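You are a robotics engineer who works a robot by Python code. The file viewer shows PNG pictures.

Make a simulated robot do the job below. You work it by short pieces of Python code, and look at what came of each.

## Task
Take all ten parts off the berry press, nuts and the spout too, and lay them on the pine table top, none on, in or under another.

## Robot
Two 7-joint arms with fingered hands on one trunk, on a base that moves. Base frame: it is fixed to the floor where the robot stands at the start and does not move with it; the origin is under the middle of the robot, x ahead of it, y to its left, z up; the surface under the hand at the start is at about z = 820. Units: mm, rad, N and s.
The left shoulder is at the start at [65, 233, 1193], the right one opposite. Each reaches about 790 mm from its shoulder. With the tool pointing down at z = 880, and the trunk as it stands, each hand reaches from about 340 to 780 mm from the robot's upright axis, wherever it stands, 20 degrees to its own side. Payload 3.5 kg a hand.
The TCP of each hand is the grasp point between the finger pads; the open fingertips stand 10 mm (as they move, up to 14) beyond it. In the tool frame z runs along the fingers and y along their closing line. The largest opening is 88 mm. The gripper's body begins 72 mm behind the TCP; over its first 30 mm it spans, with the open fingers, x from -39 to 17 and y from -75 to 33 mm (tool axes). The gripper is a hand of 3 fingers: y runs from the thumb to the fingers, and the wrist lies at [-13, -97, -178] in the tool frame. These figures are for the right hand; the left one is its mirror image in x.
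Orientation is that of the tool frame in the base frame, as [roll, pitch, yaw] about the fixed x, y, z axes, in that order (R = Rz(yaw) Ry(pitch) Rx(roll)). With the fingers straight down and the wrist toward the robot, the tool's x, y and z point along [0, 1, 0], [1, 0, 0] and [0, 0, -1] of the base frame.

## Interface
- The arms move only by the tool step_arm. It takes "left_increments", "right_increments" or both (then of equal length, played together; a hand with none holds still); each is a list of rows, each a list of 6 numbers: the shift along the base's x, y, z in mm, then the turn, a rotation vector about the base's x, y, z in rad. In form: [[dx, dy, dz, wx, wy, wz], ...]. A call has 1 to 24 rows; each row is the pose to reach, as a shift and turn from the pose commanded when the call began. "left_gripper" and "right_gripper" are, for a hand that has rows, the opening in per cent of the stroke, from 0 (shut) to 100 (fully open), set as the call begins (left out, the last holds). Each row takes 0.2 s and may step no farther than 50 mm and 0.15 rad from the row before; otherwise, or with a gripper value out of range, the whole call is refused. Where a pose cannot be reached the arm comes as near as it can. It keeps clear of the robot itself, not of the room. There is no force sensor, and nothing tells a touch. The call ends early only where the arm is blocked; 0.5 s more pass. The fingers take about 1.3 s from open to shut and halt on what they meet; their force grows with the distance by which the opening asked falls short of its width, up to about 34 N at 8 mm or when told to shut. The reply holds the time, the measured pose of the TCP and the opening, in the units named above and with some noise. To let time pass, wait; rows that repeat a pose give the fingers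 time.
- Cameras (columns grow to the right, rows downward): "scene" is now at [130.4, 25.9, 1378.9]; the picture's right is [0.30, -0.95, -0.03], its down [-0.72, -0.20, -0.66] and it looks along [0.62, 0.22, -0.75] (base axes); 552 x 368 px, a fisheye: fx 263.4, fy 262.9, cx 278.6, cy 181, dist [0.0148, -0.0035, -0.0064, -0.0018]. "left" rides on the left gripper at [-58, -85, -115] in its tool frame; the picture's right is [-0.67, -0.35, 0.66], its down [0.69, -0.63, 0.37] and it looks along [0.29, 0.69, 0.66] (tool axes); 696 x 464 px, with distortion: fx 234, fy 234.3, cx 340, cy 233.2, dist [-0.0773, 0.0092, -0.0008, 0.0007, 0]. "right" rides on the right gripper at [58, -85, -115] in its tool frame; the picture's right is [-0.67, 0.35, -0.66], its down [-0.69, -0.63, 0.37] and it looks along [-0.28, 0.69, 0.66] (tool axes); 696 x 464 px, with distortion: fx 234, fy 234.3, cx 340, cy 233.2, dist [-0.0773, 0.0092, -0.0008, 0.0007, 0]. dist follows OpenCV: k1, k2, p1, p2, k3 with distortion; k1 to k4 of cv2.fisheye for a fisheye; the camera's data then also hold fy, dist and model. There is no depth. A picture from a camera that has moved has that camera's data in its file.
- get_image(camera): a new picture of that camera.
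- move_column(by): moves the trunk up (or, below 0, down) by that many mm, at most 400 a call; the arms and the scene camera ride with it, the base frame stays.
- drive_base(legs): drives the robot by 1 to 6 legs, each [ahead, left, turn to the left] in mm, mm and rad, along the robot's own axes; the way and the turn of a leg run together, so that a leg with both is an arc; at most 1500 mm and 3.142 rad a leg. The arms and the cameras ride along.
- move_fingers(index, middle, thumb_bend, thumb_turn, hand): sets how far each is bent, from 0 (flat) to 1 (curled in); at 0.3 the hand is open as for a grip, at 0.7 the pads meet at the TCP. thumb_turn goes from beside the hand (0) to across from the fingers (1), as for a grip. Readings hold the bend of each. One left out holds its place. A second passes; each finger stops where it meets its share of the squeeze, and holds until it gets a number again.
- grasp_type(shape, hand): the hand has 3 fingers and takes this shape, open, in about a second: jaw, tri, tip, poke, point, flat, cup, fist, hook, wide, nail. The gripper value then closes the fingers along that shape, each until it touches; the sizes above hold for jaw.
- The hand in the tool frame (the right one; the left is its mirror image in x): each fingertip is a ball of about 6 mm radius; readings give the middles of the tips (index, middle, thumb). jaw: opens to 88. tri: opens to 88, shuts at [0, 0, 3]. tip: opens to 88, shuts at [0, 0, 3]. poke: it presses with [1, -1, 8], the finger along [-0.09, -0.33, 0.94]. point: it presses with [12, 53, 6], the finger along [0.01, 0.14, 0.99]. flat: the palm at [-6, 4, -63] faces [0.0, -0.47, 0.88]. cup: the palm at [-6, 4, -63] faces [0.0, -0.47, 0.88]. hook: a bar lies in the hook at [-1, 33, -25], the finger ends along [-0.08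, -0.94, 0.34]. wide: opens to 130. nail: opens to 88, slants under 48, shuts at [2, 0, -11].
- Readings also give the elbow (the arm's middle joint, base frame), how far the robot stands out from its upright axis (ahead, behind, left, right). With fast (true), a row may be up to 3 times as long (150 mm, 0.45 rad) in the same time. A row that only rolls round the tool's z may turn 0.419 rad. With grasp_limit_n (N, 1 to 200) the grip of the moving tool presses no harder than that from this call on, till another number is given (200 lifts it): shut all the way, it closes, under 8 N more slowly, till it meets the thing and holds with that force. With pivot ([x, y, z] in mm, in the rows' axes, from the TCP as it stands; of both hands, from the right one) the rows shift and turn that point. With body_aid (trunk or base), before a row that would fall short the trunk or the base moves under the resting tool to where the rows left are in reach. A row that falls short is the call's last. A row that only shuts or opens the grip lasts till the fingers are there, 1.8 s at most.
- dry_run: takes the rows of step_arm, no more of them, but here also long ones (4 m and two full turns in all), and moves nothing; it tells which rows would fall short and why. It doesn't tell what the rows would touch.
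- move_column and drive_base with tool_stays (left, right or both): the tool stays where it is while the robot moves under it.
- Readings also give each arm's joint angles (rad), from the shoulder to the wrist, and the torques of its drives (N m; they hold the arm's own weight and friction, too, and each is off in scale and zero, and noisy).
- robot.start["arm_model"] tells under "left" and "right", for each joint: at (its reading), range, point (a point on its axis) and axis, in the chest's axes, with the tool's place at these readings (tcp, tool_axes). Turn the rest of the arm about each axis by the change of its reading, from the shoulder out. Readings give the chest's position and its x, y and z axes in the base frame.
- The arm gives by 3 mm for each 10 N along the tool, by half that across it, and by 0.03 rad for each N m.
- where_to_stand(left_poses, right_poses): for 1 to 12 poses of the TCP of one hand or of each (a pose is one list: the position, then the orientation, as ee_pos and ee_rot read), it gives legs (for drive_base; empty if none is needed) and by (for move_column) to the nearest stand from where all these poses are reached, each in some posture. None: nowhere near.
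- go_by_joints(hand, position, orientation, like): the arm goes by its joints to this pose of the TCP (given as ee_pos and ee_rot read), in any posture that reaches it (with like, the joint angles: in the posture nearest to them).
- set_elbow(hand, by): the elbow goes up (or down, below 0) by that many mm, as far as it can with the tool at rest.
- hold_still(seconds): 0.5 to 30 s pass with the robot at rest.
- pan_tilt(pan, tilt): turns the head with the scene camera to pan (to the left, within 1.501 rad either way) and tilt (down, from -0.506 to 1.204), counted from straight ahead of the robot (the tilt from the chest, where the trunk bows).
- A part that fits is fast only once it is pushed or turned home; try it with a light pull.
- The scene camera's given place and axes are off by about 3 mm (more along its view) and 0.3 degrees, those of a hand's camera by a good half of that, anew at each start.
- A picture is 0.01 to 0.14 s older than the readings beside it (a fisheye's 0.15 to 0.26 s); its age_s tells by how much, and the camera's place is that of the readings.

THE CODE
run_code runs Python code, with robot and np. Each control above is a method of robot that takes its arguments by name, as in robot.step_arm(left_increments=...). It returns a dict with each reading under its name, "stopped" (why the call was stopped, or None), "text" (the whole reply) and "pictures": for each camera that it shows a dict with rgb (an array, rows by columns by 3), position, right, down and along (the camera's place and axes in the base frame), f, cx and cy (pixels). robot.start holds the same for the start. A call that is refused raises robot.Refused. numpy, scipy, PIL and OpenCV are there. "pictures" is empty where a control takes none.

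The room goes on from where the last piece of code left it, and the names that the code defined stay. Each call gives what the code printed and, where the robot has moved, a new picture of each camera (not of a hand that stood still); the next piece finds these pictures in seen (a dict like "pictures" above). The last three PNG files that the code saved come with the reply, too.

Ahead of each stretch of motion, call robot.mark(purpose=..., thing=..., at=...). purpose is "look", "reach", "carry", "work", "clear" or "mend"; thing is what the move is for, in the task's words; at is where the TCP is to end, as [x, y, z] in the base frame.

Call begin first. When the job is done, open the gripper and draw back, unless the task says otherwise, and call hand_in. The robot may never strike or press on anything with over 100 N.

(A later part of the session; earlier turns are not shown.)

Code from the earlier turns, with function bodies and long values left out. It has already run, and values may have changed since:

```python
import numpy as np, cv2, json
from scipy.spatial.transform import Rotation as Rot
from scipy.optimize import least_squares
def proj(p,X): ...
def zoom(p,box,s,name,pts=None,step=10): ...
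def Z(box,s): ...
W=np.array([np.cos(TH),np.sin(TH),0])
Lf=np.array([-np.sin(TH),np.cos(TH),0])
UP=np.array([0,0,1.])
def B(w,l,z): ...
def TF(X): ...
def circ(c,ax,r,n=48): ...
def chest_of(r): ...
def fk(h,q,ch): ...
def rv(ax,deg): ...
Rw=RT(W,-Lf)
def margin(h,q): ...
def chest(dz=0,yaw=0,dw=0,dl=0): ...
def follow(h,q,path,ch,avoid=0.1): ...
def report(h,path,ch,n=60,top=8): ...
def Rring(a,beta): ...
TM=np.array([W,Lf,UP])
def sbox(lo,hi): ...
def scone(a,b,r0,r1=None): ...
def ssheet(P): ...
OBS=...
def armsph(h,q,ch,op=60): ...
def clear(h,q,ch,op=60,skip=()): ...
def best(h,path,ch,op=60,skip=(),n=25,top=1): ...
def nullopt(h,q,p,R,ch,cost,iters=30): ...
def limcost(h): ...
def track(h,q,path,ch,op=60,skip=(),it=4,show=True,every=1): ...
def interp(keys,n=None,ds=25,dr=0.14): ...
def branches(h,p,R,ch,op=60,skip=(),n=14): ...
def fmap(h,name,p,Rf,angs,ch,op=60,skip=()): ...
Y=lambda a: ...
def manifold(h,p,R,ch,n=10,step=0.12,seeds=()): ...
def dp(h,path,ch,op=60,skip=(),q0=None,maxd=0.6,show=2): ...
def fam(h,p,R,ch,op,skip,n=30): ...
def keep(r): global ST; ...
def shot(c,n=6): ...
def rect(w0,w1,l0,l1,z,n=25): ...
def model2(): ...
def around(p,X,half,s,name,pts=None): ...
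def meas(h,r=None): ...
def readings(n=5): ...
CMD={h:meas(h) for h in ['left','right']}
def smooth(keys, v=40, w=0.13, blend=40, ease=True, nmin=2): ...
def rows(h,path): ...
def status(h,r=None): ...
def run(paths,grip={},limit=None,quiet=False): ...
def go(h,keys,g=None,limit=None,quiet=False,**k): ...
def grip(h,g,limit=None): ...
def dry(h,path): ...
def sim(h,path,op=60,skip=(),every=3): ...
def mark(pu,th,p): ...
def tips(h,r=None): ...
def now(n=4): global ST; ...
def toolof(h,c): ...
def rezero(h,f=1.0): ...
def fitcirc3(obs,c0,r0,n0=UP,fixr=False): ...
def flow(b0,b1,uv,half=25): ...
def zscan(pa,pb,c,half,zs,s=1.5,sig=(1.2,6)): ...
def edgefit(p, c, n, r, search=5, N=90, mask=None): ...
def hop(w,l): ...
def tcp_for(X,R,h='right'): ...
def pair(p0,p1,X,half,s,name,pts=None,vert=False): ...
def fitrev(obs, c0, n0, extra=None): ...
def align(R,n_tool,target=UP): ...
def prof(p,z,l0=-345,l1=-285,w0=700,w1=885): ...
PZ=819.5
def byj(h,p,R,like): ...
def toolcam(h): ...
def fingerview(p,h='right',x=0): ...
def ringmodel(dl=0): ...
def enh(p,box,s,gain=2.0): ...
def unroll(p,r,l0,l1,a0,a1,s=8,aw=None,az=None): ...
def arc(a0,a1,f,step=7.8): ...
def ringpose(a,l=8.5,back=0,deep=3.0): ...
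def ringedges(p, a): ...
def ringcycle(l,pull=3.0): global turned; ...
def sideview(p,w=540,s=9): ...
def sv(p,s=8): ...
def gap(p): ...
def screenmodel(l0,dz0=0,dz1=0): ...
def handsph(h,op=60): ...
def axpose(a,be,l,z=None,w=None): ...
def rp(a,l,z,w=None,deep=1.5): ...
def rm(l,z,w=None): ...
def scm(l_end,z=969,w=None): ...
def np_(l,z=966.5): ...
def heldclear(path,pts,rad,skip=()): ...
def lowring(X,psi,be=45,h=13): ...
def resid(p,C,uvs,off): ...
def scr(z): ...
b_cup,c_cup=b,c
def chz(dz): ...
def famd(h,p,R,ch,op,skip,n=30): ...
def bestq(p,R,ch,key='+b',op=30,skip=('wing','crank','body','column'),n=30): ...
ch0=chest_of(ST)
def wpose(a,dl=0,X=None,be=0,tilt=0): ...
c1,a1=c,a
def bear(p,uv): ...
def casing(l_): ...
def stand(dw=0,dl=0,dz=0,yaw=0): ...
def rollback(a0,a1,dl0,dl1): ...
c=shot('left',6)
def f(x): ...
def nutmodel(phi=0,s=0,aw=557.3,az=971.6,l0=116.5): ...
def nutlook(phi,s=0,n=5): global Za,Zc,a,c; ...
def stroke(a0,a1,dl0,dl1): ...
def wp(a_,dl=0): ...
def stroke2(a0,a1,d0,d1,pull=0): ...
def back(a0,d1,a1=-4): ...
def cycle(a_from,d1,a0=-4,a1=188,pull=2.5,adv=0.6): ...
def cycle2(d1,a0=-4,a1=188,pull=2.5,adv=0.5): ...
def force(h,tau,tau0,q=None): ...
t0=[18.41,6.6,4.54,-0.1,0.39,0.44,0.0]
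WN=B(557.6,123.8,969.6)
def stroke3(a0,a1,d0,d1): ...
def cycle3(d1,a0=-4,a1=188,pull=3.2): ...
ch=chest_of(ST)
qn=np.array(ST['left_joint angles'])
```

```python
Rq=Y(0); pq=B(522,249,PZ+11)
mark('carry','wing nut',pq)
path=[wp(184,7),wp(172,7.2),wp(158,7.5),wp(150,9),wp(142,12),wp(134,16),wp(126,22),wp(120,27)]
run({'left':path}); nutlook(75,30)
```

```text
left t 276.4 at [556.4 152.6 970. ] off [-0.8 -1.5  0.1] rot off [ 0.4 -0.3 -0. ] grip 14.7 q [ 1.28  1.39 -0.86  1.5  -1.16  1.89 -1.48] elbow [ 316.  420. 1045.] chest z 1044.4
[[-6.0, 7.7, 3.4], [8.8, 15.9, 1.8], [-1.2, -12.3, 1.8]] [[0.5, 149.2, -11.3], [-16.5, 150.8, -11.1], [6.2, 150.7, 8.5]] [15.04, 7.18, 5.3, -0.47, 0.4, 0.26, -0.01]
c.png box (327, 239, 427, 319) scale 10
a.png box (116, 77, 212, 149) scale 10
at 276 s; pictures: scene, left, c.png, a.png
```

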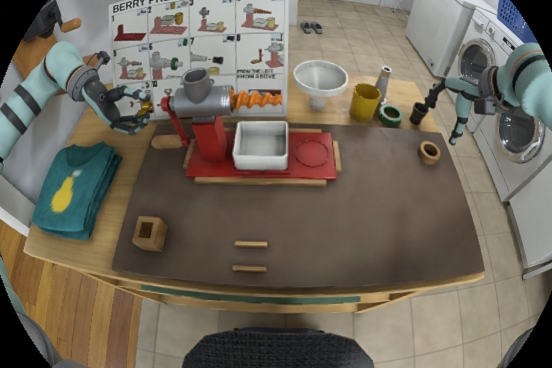

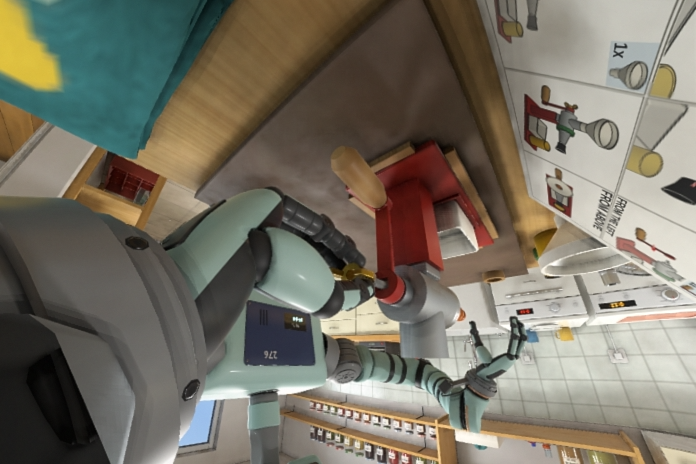

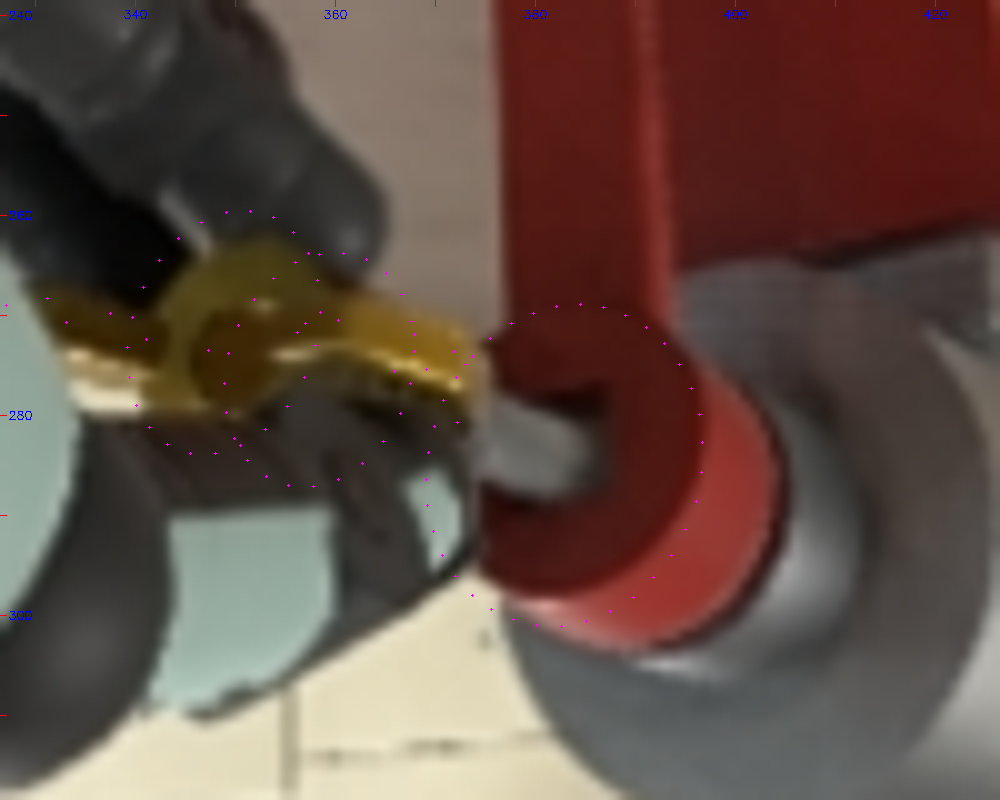

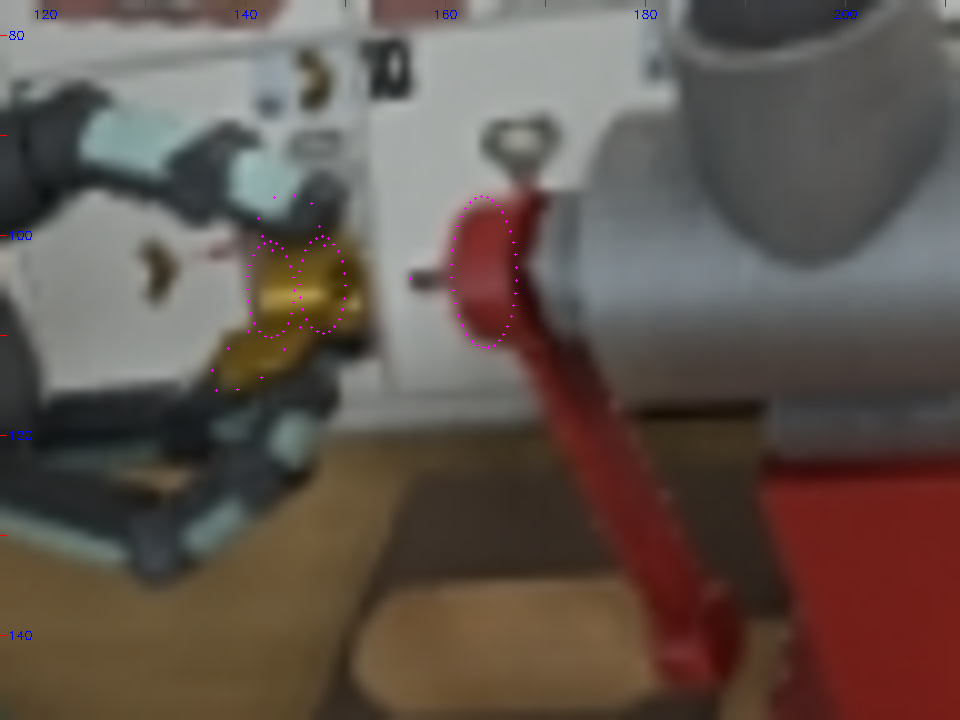

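```python
ch=chest_of(ST); pq=B(522,249,PZ+9.5)
keys=[CMD['left'],(B(552,188,982),rv(W,25)@rv(Lf,72)@Rw),(B(535,235,945),rv(W,65)@rv(Lf,24)@Rw),(pq+UP*55,Rq),(pq+UP*6,Rq)]
path=smooth(keys,v=30,w=0.135,blend=24)
Q=sim('left',path,20,skip=('table','wing'),every=4); dry('left',path)
```

```text
[557. 156. 971.] [ 1.28  1.4  -0.87  1.49 -1.2   1.89 -1.52] m0.97  [ 318.  417. 1049.] [(23, 'crank', 2), (34, 'wall', 36)]
[554. 175. 978.] [ 1.31  1.54 -0.82  1.69 -1.37  1.69 -1.63] m0.82  [ 287.  432. 1080.] [(37, 'wall', 26), (41, 'crank', 1)]
[549. 196. 976.] [ 1.29  1.68 -0.78  1.89 -1.54  1.47 -1.77] m0.62  [ 252.  442. 1103.] [(49, 'wall', 26), (51, 'crank', 5)]
[541. 218. 958.] [ 1.27  1.77 -0.8   2.04 -1.76  1.34 -2.  ] m0.47  [ 230.  446. 1117.] [(53, 'crank', 0), (66, 'wall', 26)]
[532. 238. 930.] [ 1.21  1.86 -0.84  2.21 -1.99  1.15 -2.17] m0.31  [ 207.  448. 1129.] [(54, 'crank', 0), (62, 'shirt', 5)]
[522. 249. 864.] [ 1.11  1.8  -0.93  2.3  -2.36  1.11 -2.34] m0.21  [ 220.  451. 1110.] [(23, 'shirt', 5), (32, 'mat', 0)]
[522. 249. 835.] [ 1.06  1.76 -0.97  2.3  -2.46  1.07 -2.27] m0.22  [ 226.  452. 1096.] [(20, 'shirt', 7), (21, 'mat', 0)]
least (20, 'shirt', 7)
every row is in reach
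left
at 276 s; pictures: scene
```

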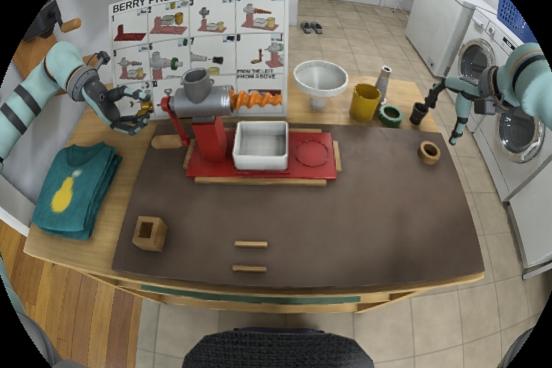

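```python
run({'left':path}); print(ST['left_fingertips'],ST['left_joint torques'])
c=shot('left',6); a=shot('scene',6); p,R=meas('left')
edge=np.array([B(w_,217,833) for w_ in range(400,655,10)]+[B(w_,287,PZ) for w_ in range(400,585,10)]+[p*[1,1,0]+UP*PZ])
Zc=around(c,p,(150,120),3.5,'c.png',edge); Za=around(a,p,(50,40),10,'a.png',edge)
```

```text
left t 281.5 at [521.1 248.9 834. ] off [-0.9 -0.1 -1. ] rot off [-0.2 -0.1 -0.2] grip 9.1 q [ 1.04  1.77 -0.94  2.31 -2.46  1.08 -2.27] elbow [ 221.  455. 1097.] chest z 1044.5
[[-4.7, 4.6, 2.9], [8.7, 14.4, 2.2], [-0.7, -8.2, 2.2]] [8.77, 6.91, 4.54, -0.87, -0.17, -0.17, 0.05]
c.png box (200, 159, 500, 399) scale 3.5
a.png box (74, 131, 174, 211) scale 10
at 281 s; pictures: scene, left, c.png, a.png
```

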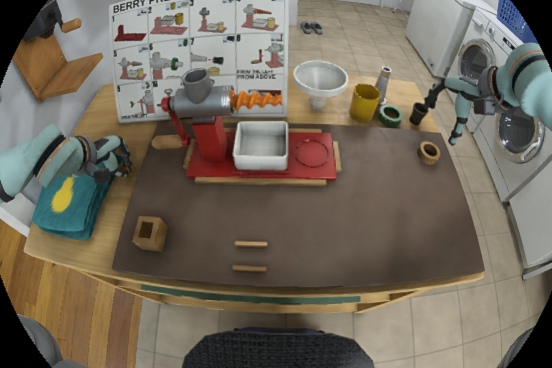

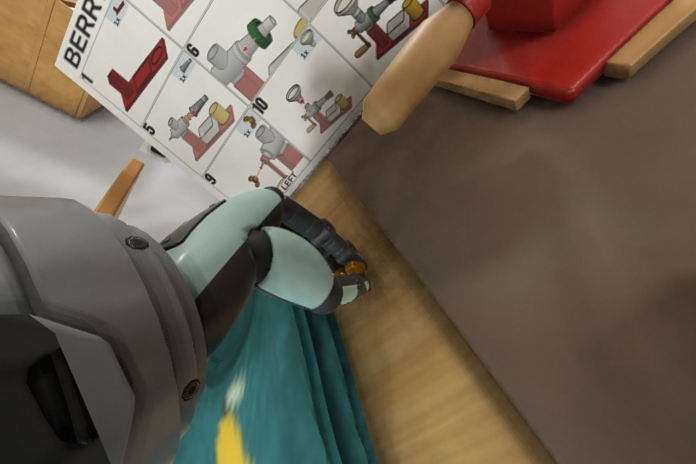

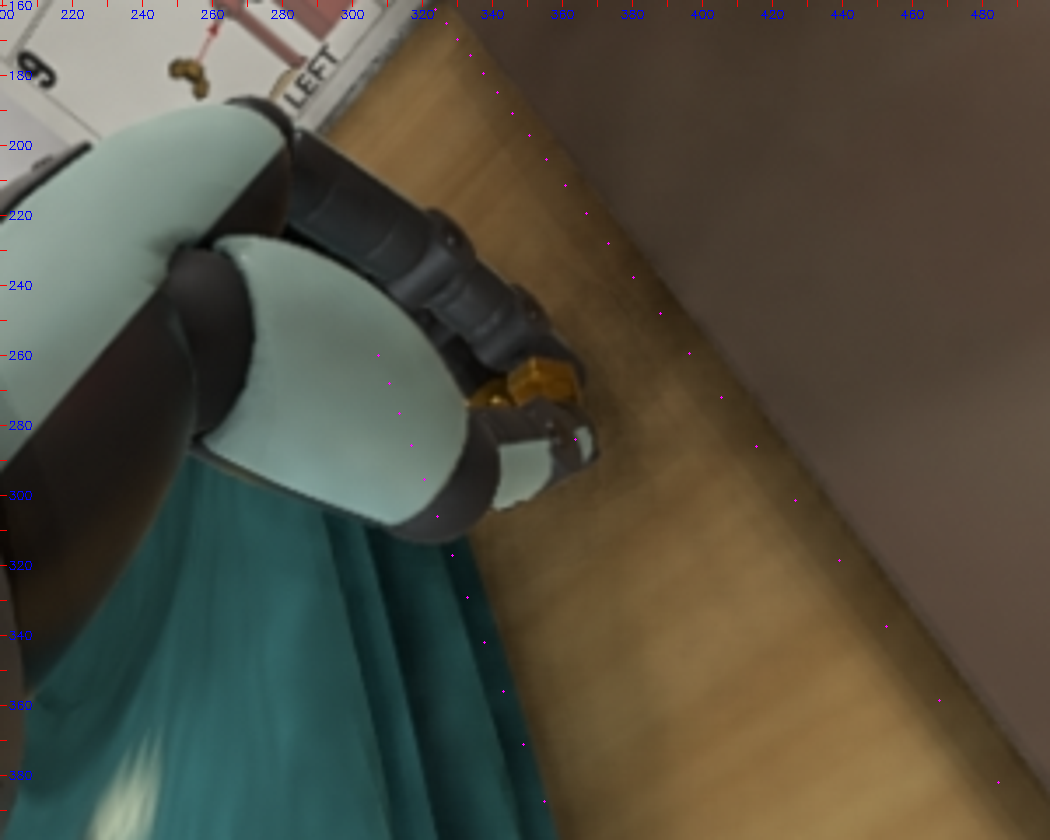

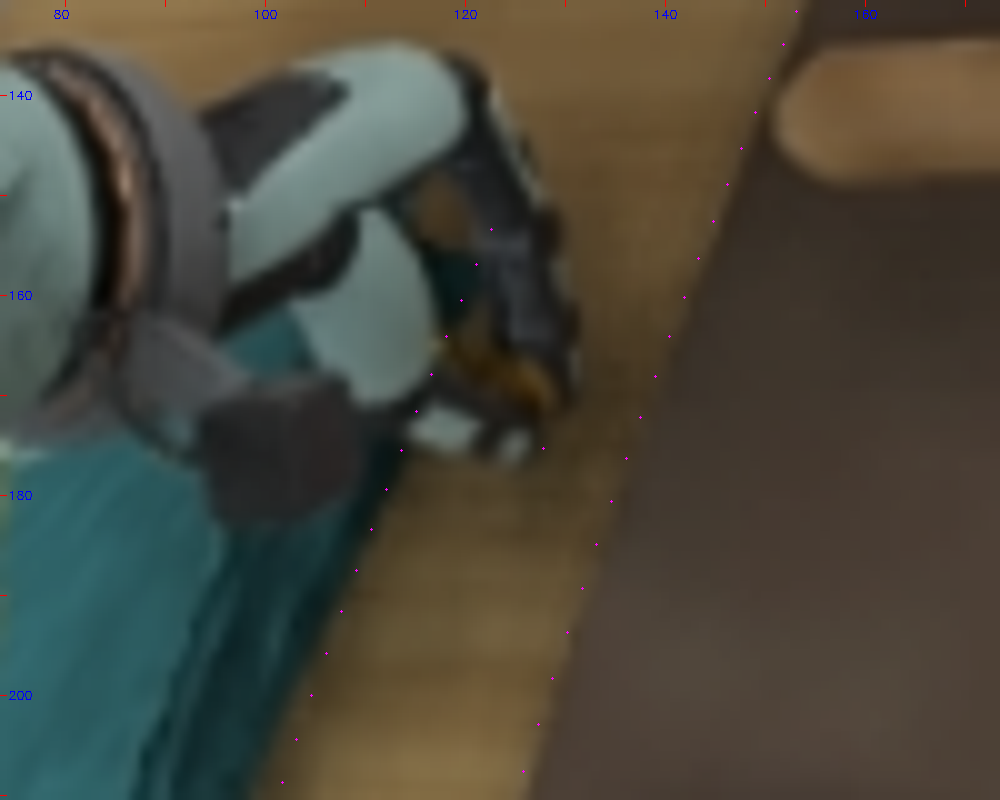

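```python
tq0=ST['left_joint torques']; pc,Rc=CMD['left']
go('left',[(pc-UP*5.5,Rc)],v=4); print(ST['left_joint torques'],force('left',ST['left_joint torques'],tq0)[0],ST['left_fingertips'])
c=shot('left',4); p,R=meas('left'); Zc=around(c,p,(60,50),9,'c.png')
```

```text
left t 282.3 at [522.2 249.3 831. ] off [0.2 0.3 1.5] rot off [-0.2 -0.1 -0.2] grip 9.1 q [ 1.03  1.76 -0.94  2.31 -2.47  1.07 -2.26] elbow [ 224.  453. 1097.] chest z 1044.5
[9.01, 7.13, 4.51, -0.58, -0.14, -0.25, 0.04] [-0.5 -0.4  0.9] [[-4.7, 4.6, 2.9], [8.7, 14.4, 2.2], [-0.7, -8.2, 2.2]]
c.png box (288, 223, 408, 323) scale 9
at 282 s; pictures: scene, left, c.png
```

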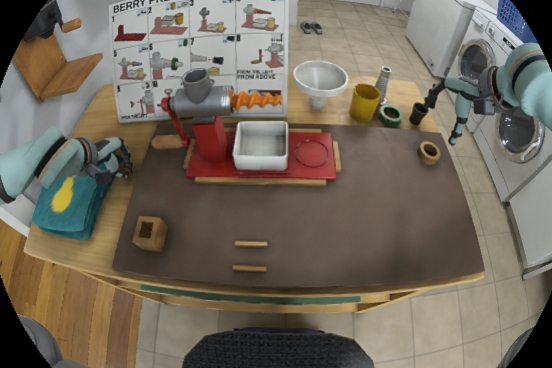

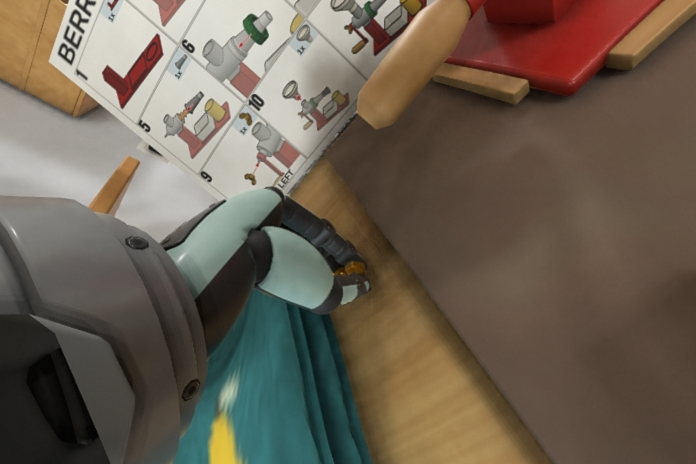

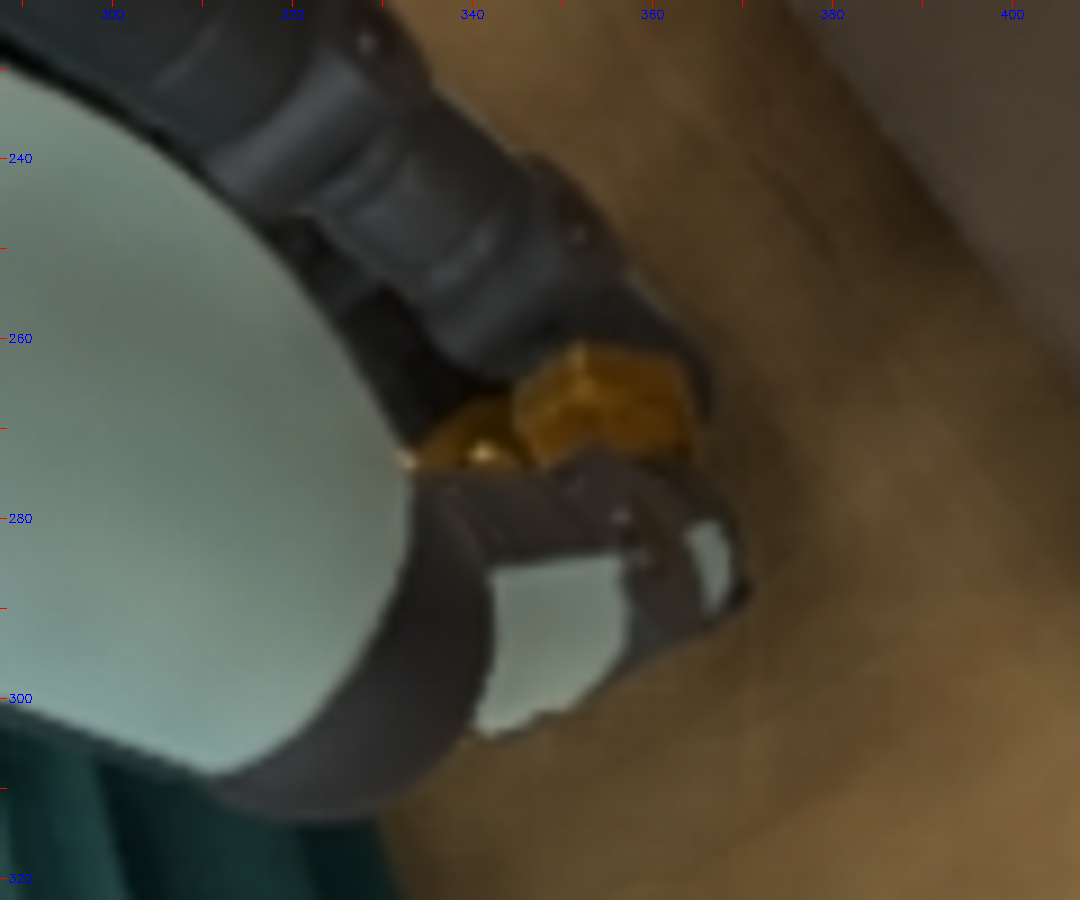

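```python
pc,Rc=CMD['left']
run({'left':[(pc-UP*2.5,Rc)]}); print(ST['left_joint torques'],force('left',ST['left_joint torques'],tq0)[0],ST['left_fingertips'])
```

```text
left t 283.0 at [521.4 249.2 830.1] off [-0.6  0.2  3.1] rot off [-0.2 -0.2 -0.2] grip 8.4 q [ 1.03  1.76 -0.94  2.31 -2.48  1.07 -2.26] elbow [ 221.  455. 1096.] chest z 1044.6
[7.97, 6.38, 3.43, -0.66, 0.05, 0.09, -0.09] [-0.9  0.4 -2.3] [[-4.7, 2.6, 3.5], [8.7, 14.4, 2.2], [-0.7, -8.2, 2.2]]
at 283 s; pictures: scene
```

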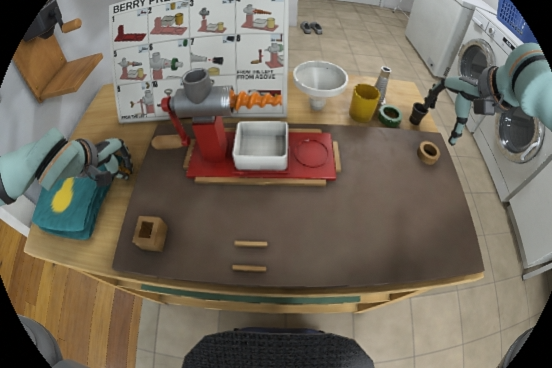

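```python
def line(l_,z): return np.array([B(w_,l_,z) for w_ in range(380,580,8)])
pts=np.vstack([line(297,862),line(289,PZ)])
z1_=around(c_cup,B(470,295,845),(50,70),7,'c.png',pts); z2_=around(a1,B(470,295,845),(45,65),8,'a.png',pts); c=shot('left',8); zoom(c,(200,280,420,464),5,'c2.png',pts)
```

```text
c.png box (399, 282, 499, 422) scale 7
a.png box (49, 138, 139, 268) scale 8
at 283 s; pictures: c.png, a.png, c2.png
```

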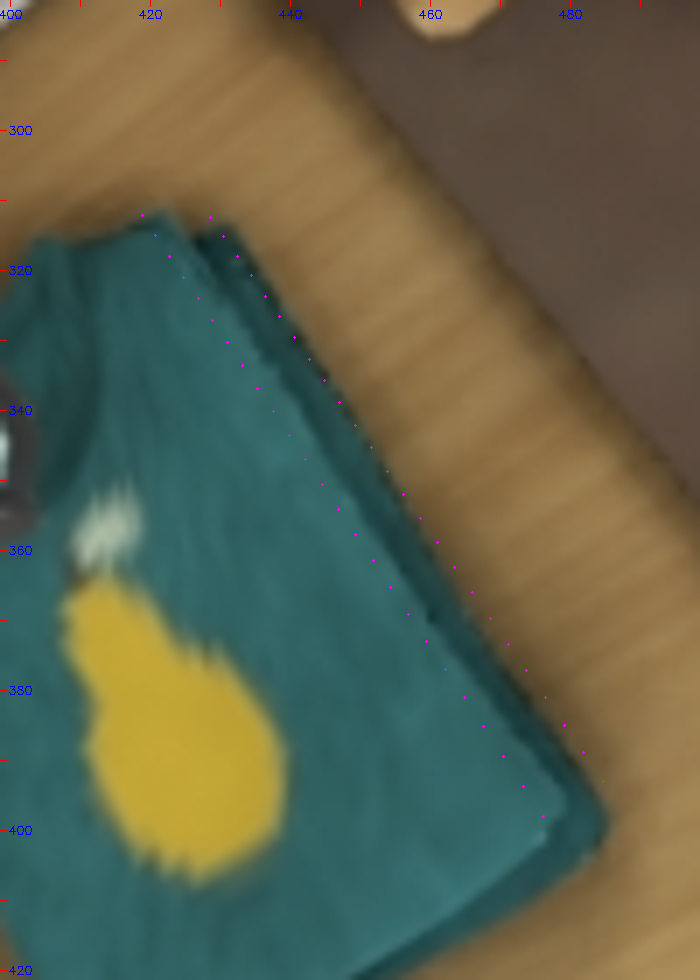

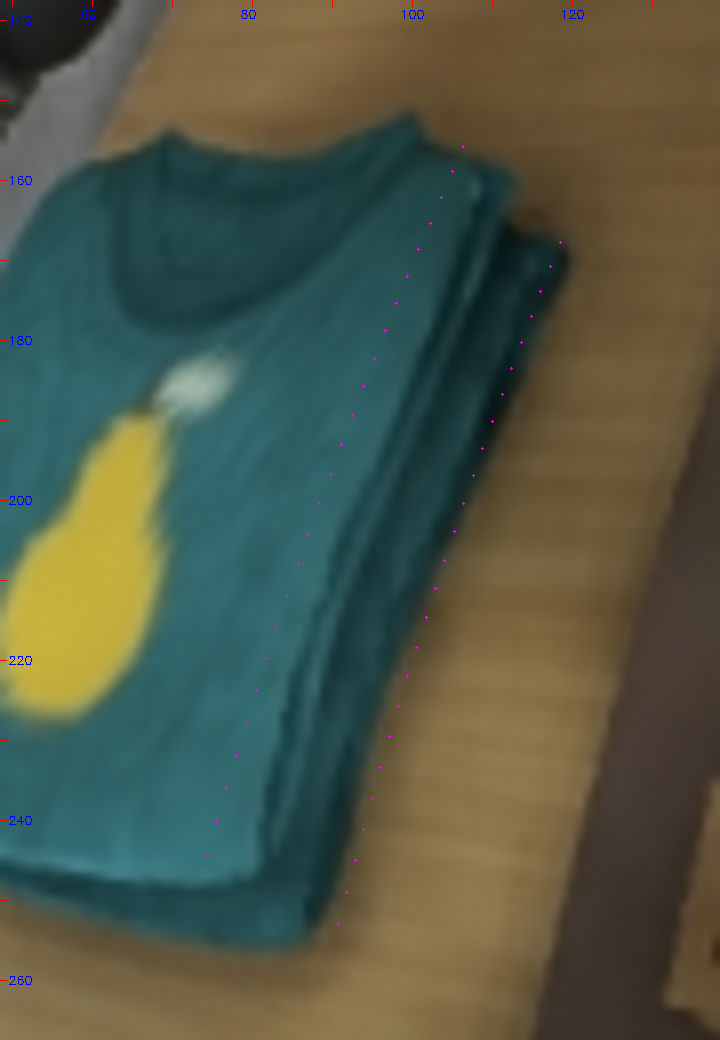

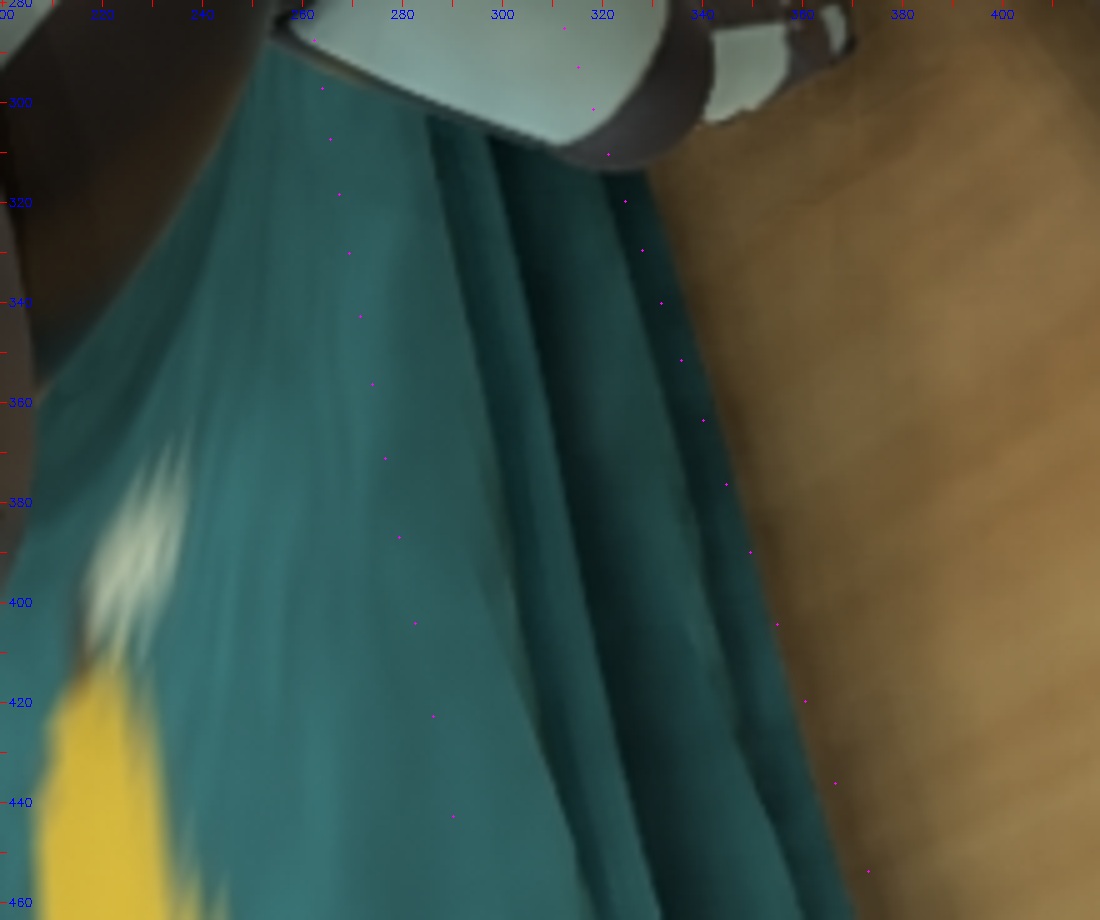

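```python
Z3=Z((200,280),5)
e_c=[Z3(*x) for x in [(428,120),(462,310),(500,510),(535,720),(585,900)]]
e_a=[z2_(*x) for x in [(478,200),(430,320),(370,450),(320,590),(285,720),(262,860)]]
e_t=[z1_(*x) for x in [(200,262),(300,420),(370,525),(440,630),(560,790)]]
def f(x):
    Ln=np.array([B(w_,x[0]+x[2]*(w_-470),x[1]) for w_ in np.linspace(340,600,200)]); r=[]
    for p_,uvs in ((c,e_c),(a1,e_a),(c_cup,e_t)):
        C=proj(p_,Ln)
        for uv in uvs:
            d=np.linalg.norm(C-uv,axis=1); i=min(max(d.argmin(),1),198); t=C[i+1]-C[i-1]; t/=np.linalg.norm(t); v=np.array(uv)-C[i]; r.append(t[0]*v[1]-t[1]*v[0])
    return r
s=least_squares(f,[295,855,0],x_scale=[1,1,.02]); print(s.x,np.std(s.fun))
print(handsph('left',26).round().tolist())
```

```text
[ 2.93146547e+02  8.52073702e+02 -2.73759010e-02] 1.2820035303997022
[[-5.0, 19.0, 3.0, 6.0], [-5.0, 31.0, -13.0, 8.0], [-5.0, 40.0, -28.0, 9.0], [-5.0, 44.0, -44.0, 10.0], [-5.0, 45.0, -60.0, 12.0], [9.0, 19.0, 3.0, 6.0], [9.0, 31.0, -13.0, 8.0], [9.0, 40.0, -28.0, 9.0], [9.0, 44.0, -44.0, 10.0], [9.0, 45.0, -60.0, 12.0], [0.0, -19.0, 2.0, 7.0], [1.0, -24.0, -16.0, 10.0], [2.0, -30.0, -33.0, 12.0], [2.0, -35.0, -50.0, 14.0], [3.0, -40.0, -68.0, 17.0], [11.0, 8.0, -92.0, 27.0], [11.0, -20.0, -92.0, 28.0], [11.0, -48.0, -95.0, 28.0], [13.0, -50.0, -118.0, 40.0], [13.0, -72.0, -145.0, 48.0], [-58.0, -88.0, -120.0, 30.0], [-25.0, -80.0, -135.0, 20.0], [6.0, -22.0, -58.0, 20.0], [6.0, 10.0, -72.0, 20.0], [6.0, 30.0, -58.0, 15.0]]
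at 283 s; pictures: none, as the robot has not moved
```

```python
_a=sbox((368,293,800),(582,492,856)); _b=sbox((368,288,800),(572,480,836))
OBS['shirt']=lambda P,_a=_a,_b=_b:np.minimum(_a(P),_b(P))
OBS['mat']=sbox((320,-445,800),(654,214.5,833))
chn=chest_of(ST); chH=(np.array([92,-36.8,1175])+B(-35,-10,0),ch0[1])
def stand(f):
    return chn[0]+(chH[0]-chn[0])*f, Rot.from_rotvec(Rot.from_matrix(chH[1]@chn[1].T).as_rotvec()*f).as_matrix()@chn[1]
for f_ in (0,1):
    cs=stand(f_); print('trunk',f_,TF(fk('left',qn,cs)[2][1]).round())
    for nm,X,R_ in [('crank Q 75',B(472,243,827),Y(75)),('crank Q 60',B(472,243,827),Y(60)),('crank -90',B(415,250,827),Y(-90)),('crank far -90',B(565,250,827),Y(-90)),('crank P',B(597,246,827),Y(90)),('crank far',B(648,246,827),Y(90)),('crank S2',B(640,250,827),Y(0)),
                    ('auger grasp',B(557,-15,972),Y(0)),('auger place',B(638,335,835),Y(0)),('body grasp',B(557,72,971),rv(W,45)@Rw)]+[('body %d %d'%(w_,ps),B(w_,246,885),rv(UP,ps)@rv(W,135)@Rw) for w_ in (610,450) for ps in (-30,-60,-90)]:
        print('  ',nm,famd('left',tcp_for(X,R_,'left'),R_,cs,26,('table','crank','auger','body','wing'),20))
```

```text
trunk 0 [ 152.  163. 1045.]
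   crank Q 75 +b m0.20 [-2.4  1.7 -0.9] (1, 'shirt') el[ 344.  352. 1193.] | -a m0.03 [-0.3 -2.4  1.3] (-50, 'mat') el[277.  41. 796.]
   crank Q 60 -a m0.07 [ 1.7 -1.5  2.9] (3, 'shirt') el[ 302.  351. 1196.]
   crank -90 +b m0.38 [ 0.5  2.5 -1.1] (3, 'mat') el[ 441.   72. 1090.] | -a m0.23 [ 2.6 -2.4  0. ] (3, 'mat') el[193. 399. 849.]
   crank far -90 +b m0.41 [ 0.7  2.5 -0.6] (3, 'mat') el[ 449.  100. 1080.] | -a m0.15 [ 2.5 -2.7  0. ] (-25, 'shirt') el[326. 338. 867.]
   crank P +b m0.55 [-2.3  1.9 -1.3] (2, 'shirt') el[ 396.  322. 1136.] | -a m0.12 [-2.1 -0.9  1.3] (2, 'shirt') el[ 385.  -27. 1113.]
   crank far +b m0.58 [-2.2  1.9 -1.4] (2, 'sheet') el[ 417.  291. 1127.] | -a m0.20 [-2.1 -1.1  1.5] (2, 'sheet') el[ 406.   -3. 1088.]
   crank S2 +b m0.50 [-2.3  1.1 -2.5] (-3, 'sheet') el[ 311.  420. 1066.] | -a m0.72 [ 1.3 -1.8  1. ] (-3, 'sheet') el[306. 379. 896.]
   auger grasp +b m0.49 [-2.1  1.4 -1.9] (45, 'column') el[ 378.  259. 1236.] | -a m0.50 [ 1.9 -2.3  2.3] (45, 'column') el[ 438.  266. 1055.]
   auger place +b m0.41 [-1.9  0.6 -2.6] (3, 'sheet') el[ 291.  416. 1140.] | -a m0.85 [ 1.4 -1.7  0.8] (3, 'sheet') el[284. 396. 899.]
   body grasp +b m0.33 [-2.5  1.7 -2.4] (-5, 'shirt') el[321. 368. 898.] | -a m0.33 [ 1.7 -1.6  1.7] (-1, 'shirt') el[320. 373. 902.]
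   body 610 -30 +b m0.08 [-2.8  1.  -2.4] (43, 'shirt') el[ 304.  351. 1195.] | -a m0.34 [ 1.  -1.9  0.5] (0, 'shirt') el[297. 373. 878.]
   body 610 -60 +b m0.26 [ 1.9  1.9 -0.5] (39, 'shirt') el[ 406.    4. 1118.] | -a m0.37 [ 1.1 -0.8  0. ] (39, 'shirt') el[ 237.  454. 1035.]
   body 610 -90 +b m0.35 [ 1.2  2.5 -1.2] (40, 'shirt') el[ 439.   73. 1105.]
   body 450 -30 
   body 450 -60 
   body 450 -90 +b m0.10 [ 1.1  1.7 -1.4] (33, 'shirt') el[ 366.  206. 1271.]
trunk 1 [ 103.  164. 1185.]
   crank Q 75 +b m0.37 [-2.5  1.6 -0.8] (1, 'shirt') el[ 358.  322. 1226.]
   crank Q 60 +b m0.25 [-2.6  1.4 -0.8] (3, 'shirt') el[ 356.  321. 1242.] | -a m0.51 [ 0.4 -2.3  1.8] (3, 'shirt') el[159. 200. 880.]
   crank -90 +b m0.33 [ 1.   2.4 -0.8] (3, 'mat') el[ 386.   84. 1116.]
   crank far -90 +b m0.51 [ 1.3  2.2 -0.2] (3, 'mat') el[ 392.  146. 1099.]
   crank P +b m0.58 [-2.2  1.6 -1.2] (2, 'shirt') el[ 387.  268. 1177.] | -a m0.50 [ 0.3 -2.4  2.4] (2, 'shirt') el[304. 176. 957.]
   crank far +b m0.67 [ 2.1  2.2 -2.2] (2, 'sheet') el[ 353.  192. 1016.] | -a m0.62 [ 0.4 -2.1  2.4] (2, 'sheet') el[ 351.  182. 1012.]
   crank S2 +b m0.49 [-2.4  0.7 -2.3] (-3, 'sheet') el[ 317.  374. 1145.] | -a m0.53 [ 0.5 -1.6  0.2] (-3, 'sheet') el[274. 194. 933.]
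   auger grasp +b m0.52 [-2.3  1.1 -1.6] (45, 'column') el[ 373.  212. 1322.] | -a m0.66 [ 1.3 -2.2  1.9] (45, 'column') el[ 361.  245. 1048.]
   auger place +b m0.54 [-1.8  0.3 -2.4] (3, 'sheet') el[ 319.  376. 1196.] | -a m0.77 [ 0.8 -1.5  0.2] (3, 'sheet') el[274. 262. 951.]
   body grasp +b m0.56 [-2.3  0.9 -2.3] (15, 'column') el[ 248.  398. 1052.] | -a m0.57 [ 1.4 -1.6  1.2] (15, 'column') el[233. 285. 933.]
   body 610 -30 -a m0.69 [ 0.4 -1.4  0. ] (43, 'shirt') el[213. 285. 922.]
   body 610 -60 +b m0.25 [ 2.6  0.5 -1.8] (39, 'shirt') el[ 313.  374. 1246.] | -a m0.70 [ 0.7 -0.6  0.1] (39, 'shirt') el[ 231.  428. 1102.]
   body 610 -90 +b m0.63 [ 0.4  0.4 -0.1] (40, 'shirt') el[ 281.  408. 1207.] | -a m0.12 [-1.9 -0.6  2.9] (40, 'shirt') el[ 314.  372. 1246.]
   body 450 -30 +b m0.11 [ 2.6  1.6 -2.2] (42, 'shirt') el[ 312.  376. 1240.] | -a m0.13 [ 0.4 -1.6  0. ] (42, 'shirt') el[ 68. 290. 895.]
   body 450 -60 +b m0.16 [ 2.4  0.9 -2.2] (36, 'shirt') el[ 227.  433. 1246.] | -a m0.18 [ 0.5 -0.8  0. ] (36, 'shirt') el[  80.  453. 1066.]
   body 450 -90 +b m0.37 [ 1.1  0.3 -1. ] (33, 'shirt') el[ 180.  451. 1241.]
at 283 s; pictures: none, as the robot has not moved
```

```python
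p,R=meas('left'); NUT=TF(p); OBS['nut']=scone((NUT[0]+1,NUT[1],PZ),(NUT[0]+1,NUT[1],PZ+20),17,20)
pc,Rc=CMD['left']
mark('clear','wing nut',pc+UP*50)
run({'left':[(pc+UP*3.5,Rc)]},{'left':44}); print(ST['left_fingertips'])
HUB=B(557.3,112.5,971.3)
def hp(a_,dl=0,xo=-1.7):
    R_=rv(Lf,a_)@Rw; return HUB+Lf*dl-R_@np.array([-xo,0,3.0]),R_
pc,Rc=CMD['left']; ch=chest_of(ST)
keys=[CMD['left'],(pc+UP*55,Rc),(B(535,228,950),rv(W,52)@rv(Lf,4)@Rw),(B(553,175,978),rv(W,8)@rv(Lf,0)@Rw),hp(-3,26)]
path=smooth(keys,v=30,w=0.135,blend=30)
Q=sim('left',path,40,skip=('table',),every=2); dry('left',path)
```

```text
left t 283.7 at [521.3 250.  830.9] off [-0.7  1.   0.4] rot off [-0.2 -0.1 -0.2] grip 12.0 q [ 1.03  1.76 -0.94  2.31 -2.47  1.07 -2.26] elbow [ 223.  453. 1096.] chest z 1044.5
[[-4.7, 4.4, 3.1], [8.9, 15.9, 2.8], [-0.3, -10.6, 1.5]]
[522. 249. 845.] [ 1.06  1.77 -0.93  2.3  -2.42  1.1  -2.3 ] m0.22  [ 224.  452. 1099.] [(0, 'nut', 0), (24, 'mat', 0)]
[524. 245. 897.] [ 1.12  1.87 -0.87  2.26 -2.11  1.01 -2.38] m0.25  [ 204.  450. 1125.] [(47, 'nut', 5), (47, 'shirt', 5)]
[530. 237. 923.] [ 1.11  1.95 -0.87  2.18 -1.69  0.75 -2.46] m0.33  [ 187.  448. 1140.] [(46, 'crank', 0), (70, 'shirt', 5)]
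[535. 228. 948.] [ 1.12  1.99 -0.93  2.11 -1.19  0.58 -2.68] m0.32  [ 178.  447. 1146.] [(52, 'crank', 0), (69, 'wall', 28)]
[541. 211. 959.] [ 1.33  1.96 -1.23  2.07 -0.6   0.45 -3.  ] m0.00 ERR [ 182.  450. 1138.] [(49, 'crank', 5), (57, 'wall', 28)]
[547. 192. 969.] [ 0.89  1.89 -0.87  2.    0.08  0.48 -3.  ] m0.00 ERR [ 197.  453. 1120.] [(48, 'wall', 28), (54, 'crank', 5)]
[554. 169. 976.] [ 0.3   1.37 -0.03  1.98 -0.71  0.53 -2.99] m0.01  [192. 458. 970.] [(34, 'wing', 0), (42, 'crank', 0)]
[557. 142. 973.] [ 0.36  1.19 -0.07  2.   -0.78  0.48 -2.97] m0.03  [203. 440. 919.] [(17, 'crank', 5), (17, 'wing', 10)]
least (0, 'nut', 0)
every row is in reach
left
at 284 s; pictures: scene, left
```

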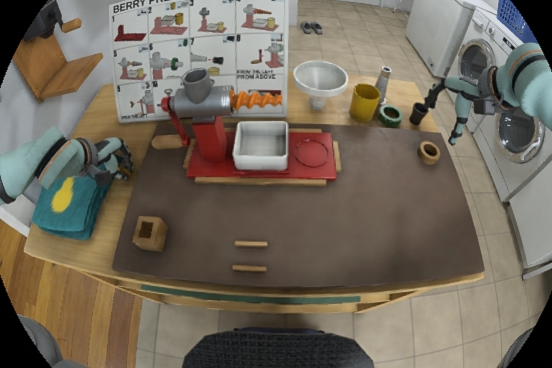

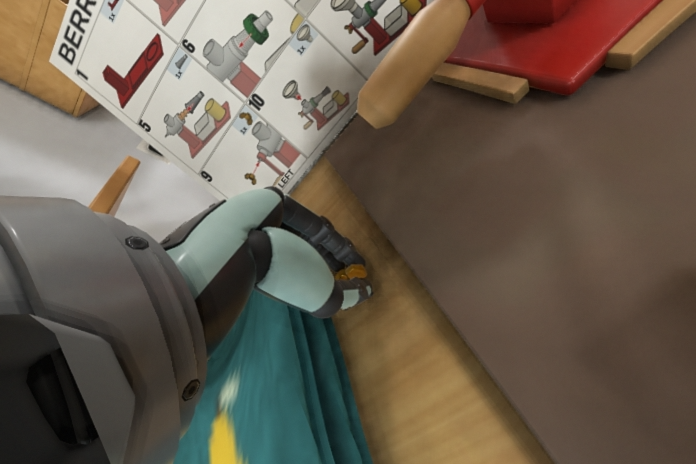

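```python
c=shot('left',3); Zc=around(c,meas('left')[0],(70,55),7,'c.png')
for am,am2 in ((20,25),(28,35),(15,35)):
    keys=[CMD['left'],(pc+UP*45,Rc),(B(535,228,945),rv(W,55)@rv(Lf,am)@Rw),(B(553,178,978),rv(W,10)@rv(Lf,am2)@Rw),(hp(8,34)[0],hp(8)[1]),hp(-3,24)]
    path=smooth(keys,v=30,w=0.135,blend=30)
    Q,E=follow('left',np.array(ST['left_joint angles']),path,ch); print(am,am2,len(path),E.max().round(4),min(margin('left',x).min() for x in Q).round(2),Q[-1].round(2),min(clear('left',x,ch,40,('table','nut'))[0] for x in Q))
```

```text
c.png box (281, 221, 421, 331) scale 7
20 25 18 0.0001 0.0 [ 0.37  1.21 -0.09  2.   -0.73  0.46 -3.  ] (15, 'crank', 5)
28 35 20 0.0001 0.0 [ 0.37  1.21 -0.09  2.   -0.73  0.46 -3.  ] (15, 'crank', 5)
15 35 19 0.0001 0.0 [ 0.37  1.21 -0.09  2.   -0.73  0.46 -3.  ] (15, 'crank', 5)
at 284 s; pictures: c.png
```

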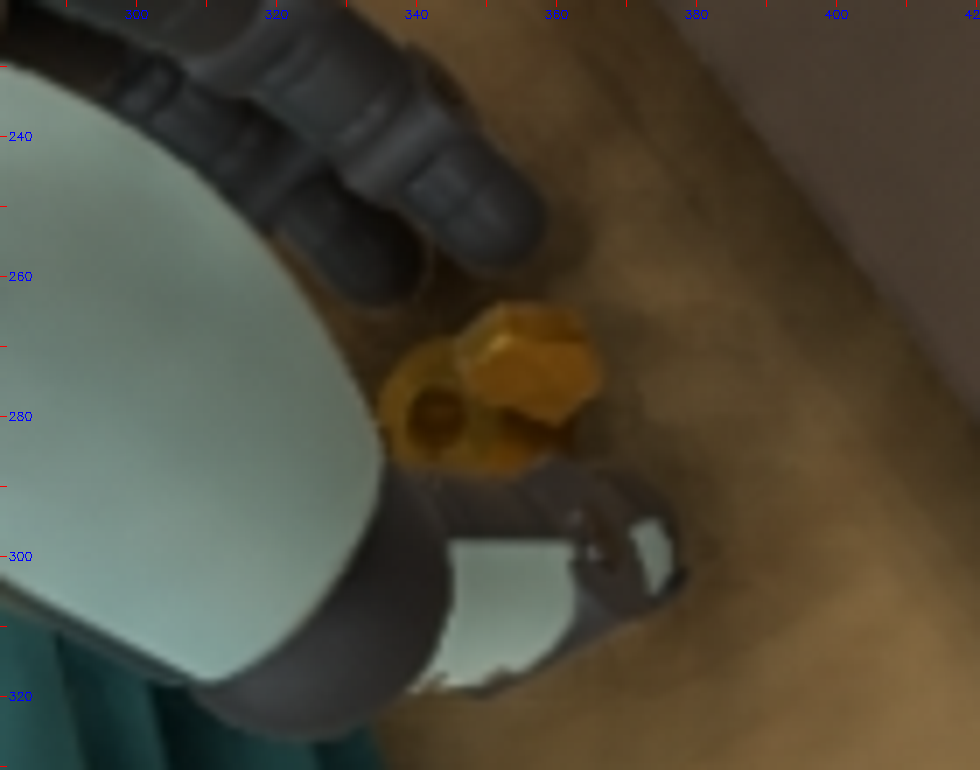

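```python
keys=[CMD['left'],(pc+UP*45,Rc),(B(535,228,945),rv(W,55)@rv(Lf,22)@Rw),(B(553,175,976),rv(W,10)@rv(Lf,26)@Rw),(hp(9,32)[0],hp(9)[1]),hp(0,22)]
path=smooth(keys,v=30,w=0.135,blend=30); dry('left',path)
mark('reach','crank',hp(0)[0])
run({'left':path},{'left':48})
c=shot('left',6); a=shot('scene',6); p,R=meas('left')
def crankmodel(phi=0,dl=0):
    O=B(557.3,0,971.6)+Lf*dl; d=rv(Lf,phi)@-UP; H=O+d*77
    return np.vstack([circ(O+Lf*116.5,Lf,12.1,36),circ(O+Lf*105,Lf,12.1,36),[O+Lf*(130-dl)],circ(H+Lf*125,Lf,11,24),circ(H+Lf*175,Lf,11,24)])
def cc_(c): d=dict(c); d['cx']=c['cx']+0.67; d['cy']=c['cy']-2.67; return d
Zc=around(cc_(c),B(557,130,945),(110,80),5,'c.png',crankmodel(-8)); Za=around(a,B(557,130,945),(48,40),10,'a.png',crankmodel(-8))
```

```text
every row is in reach
left 
left t 288.4 at [558.2 137.2 973.7] off [ 0.9 -0.3  0.7] rot off [-0.4 -0.2  0.1] grip 41.8 q [ 0.38  1.3  -0.14  2.03 -0.57  0.39 -3.03] elbow [204. 451. 949.] chest z 1044.3
c.png box (218, 220, 438, 380) scale 5
a.png box (113, 76, 209, 156) scale 10
at 288 s; pictures: scene, left, c.png, a.png
```

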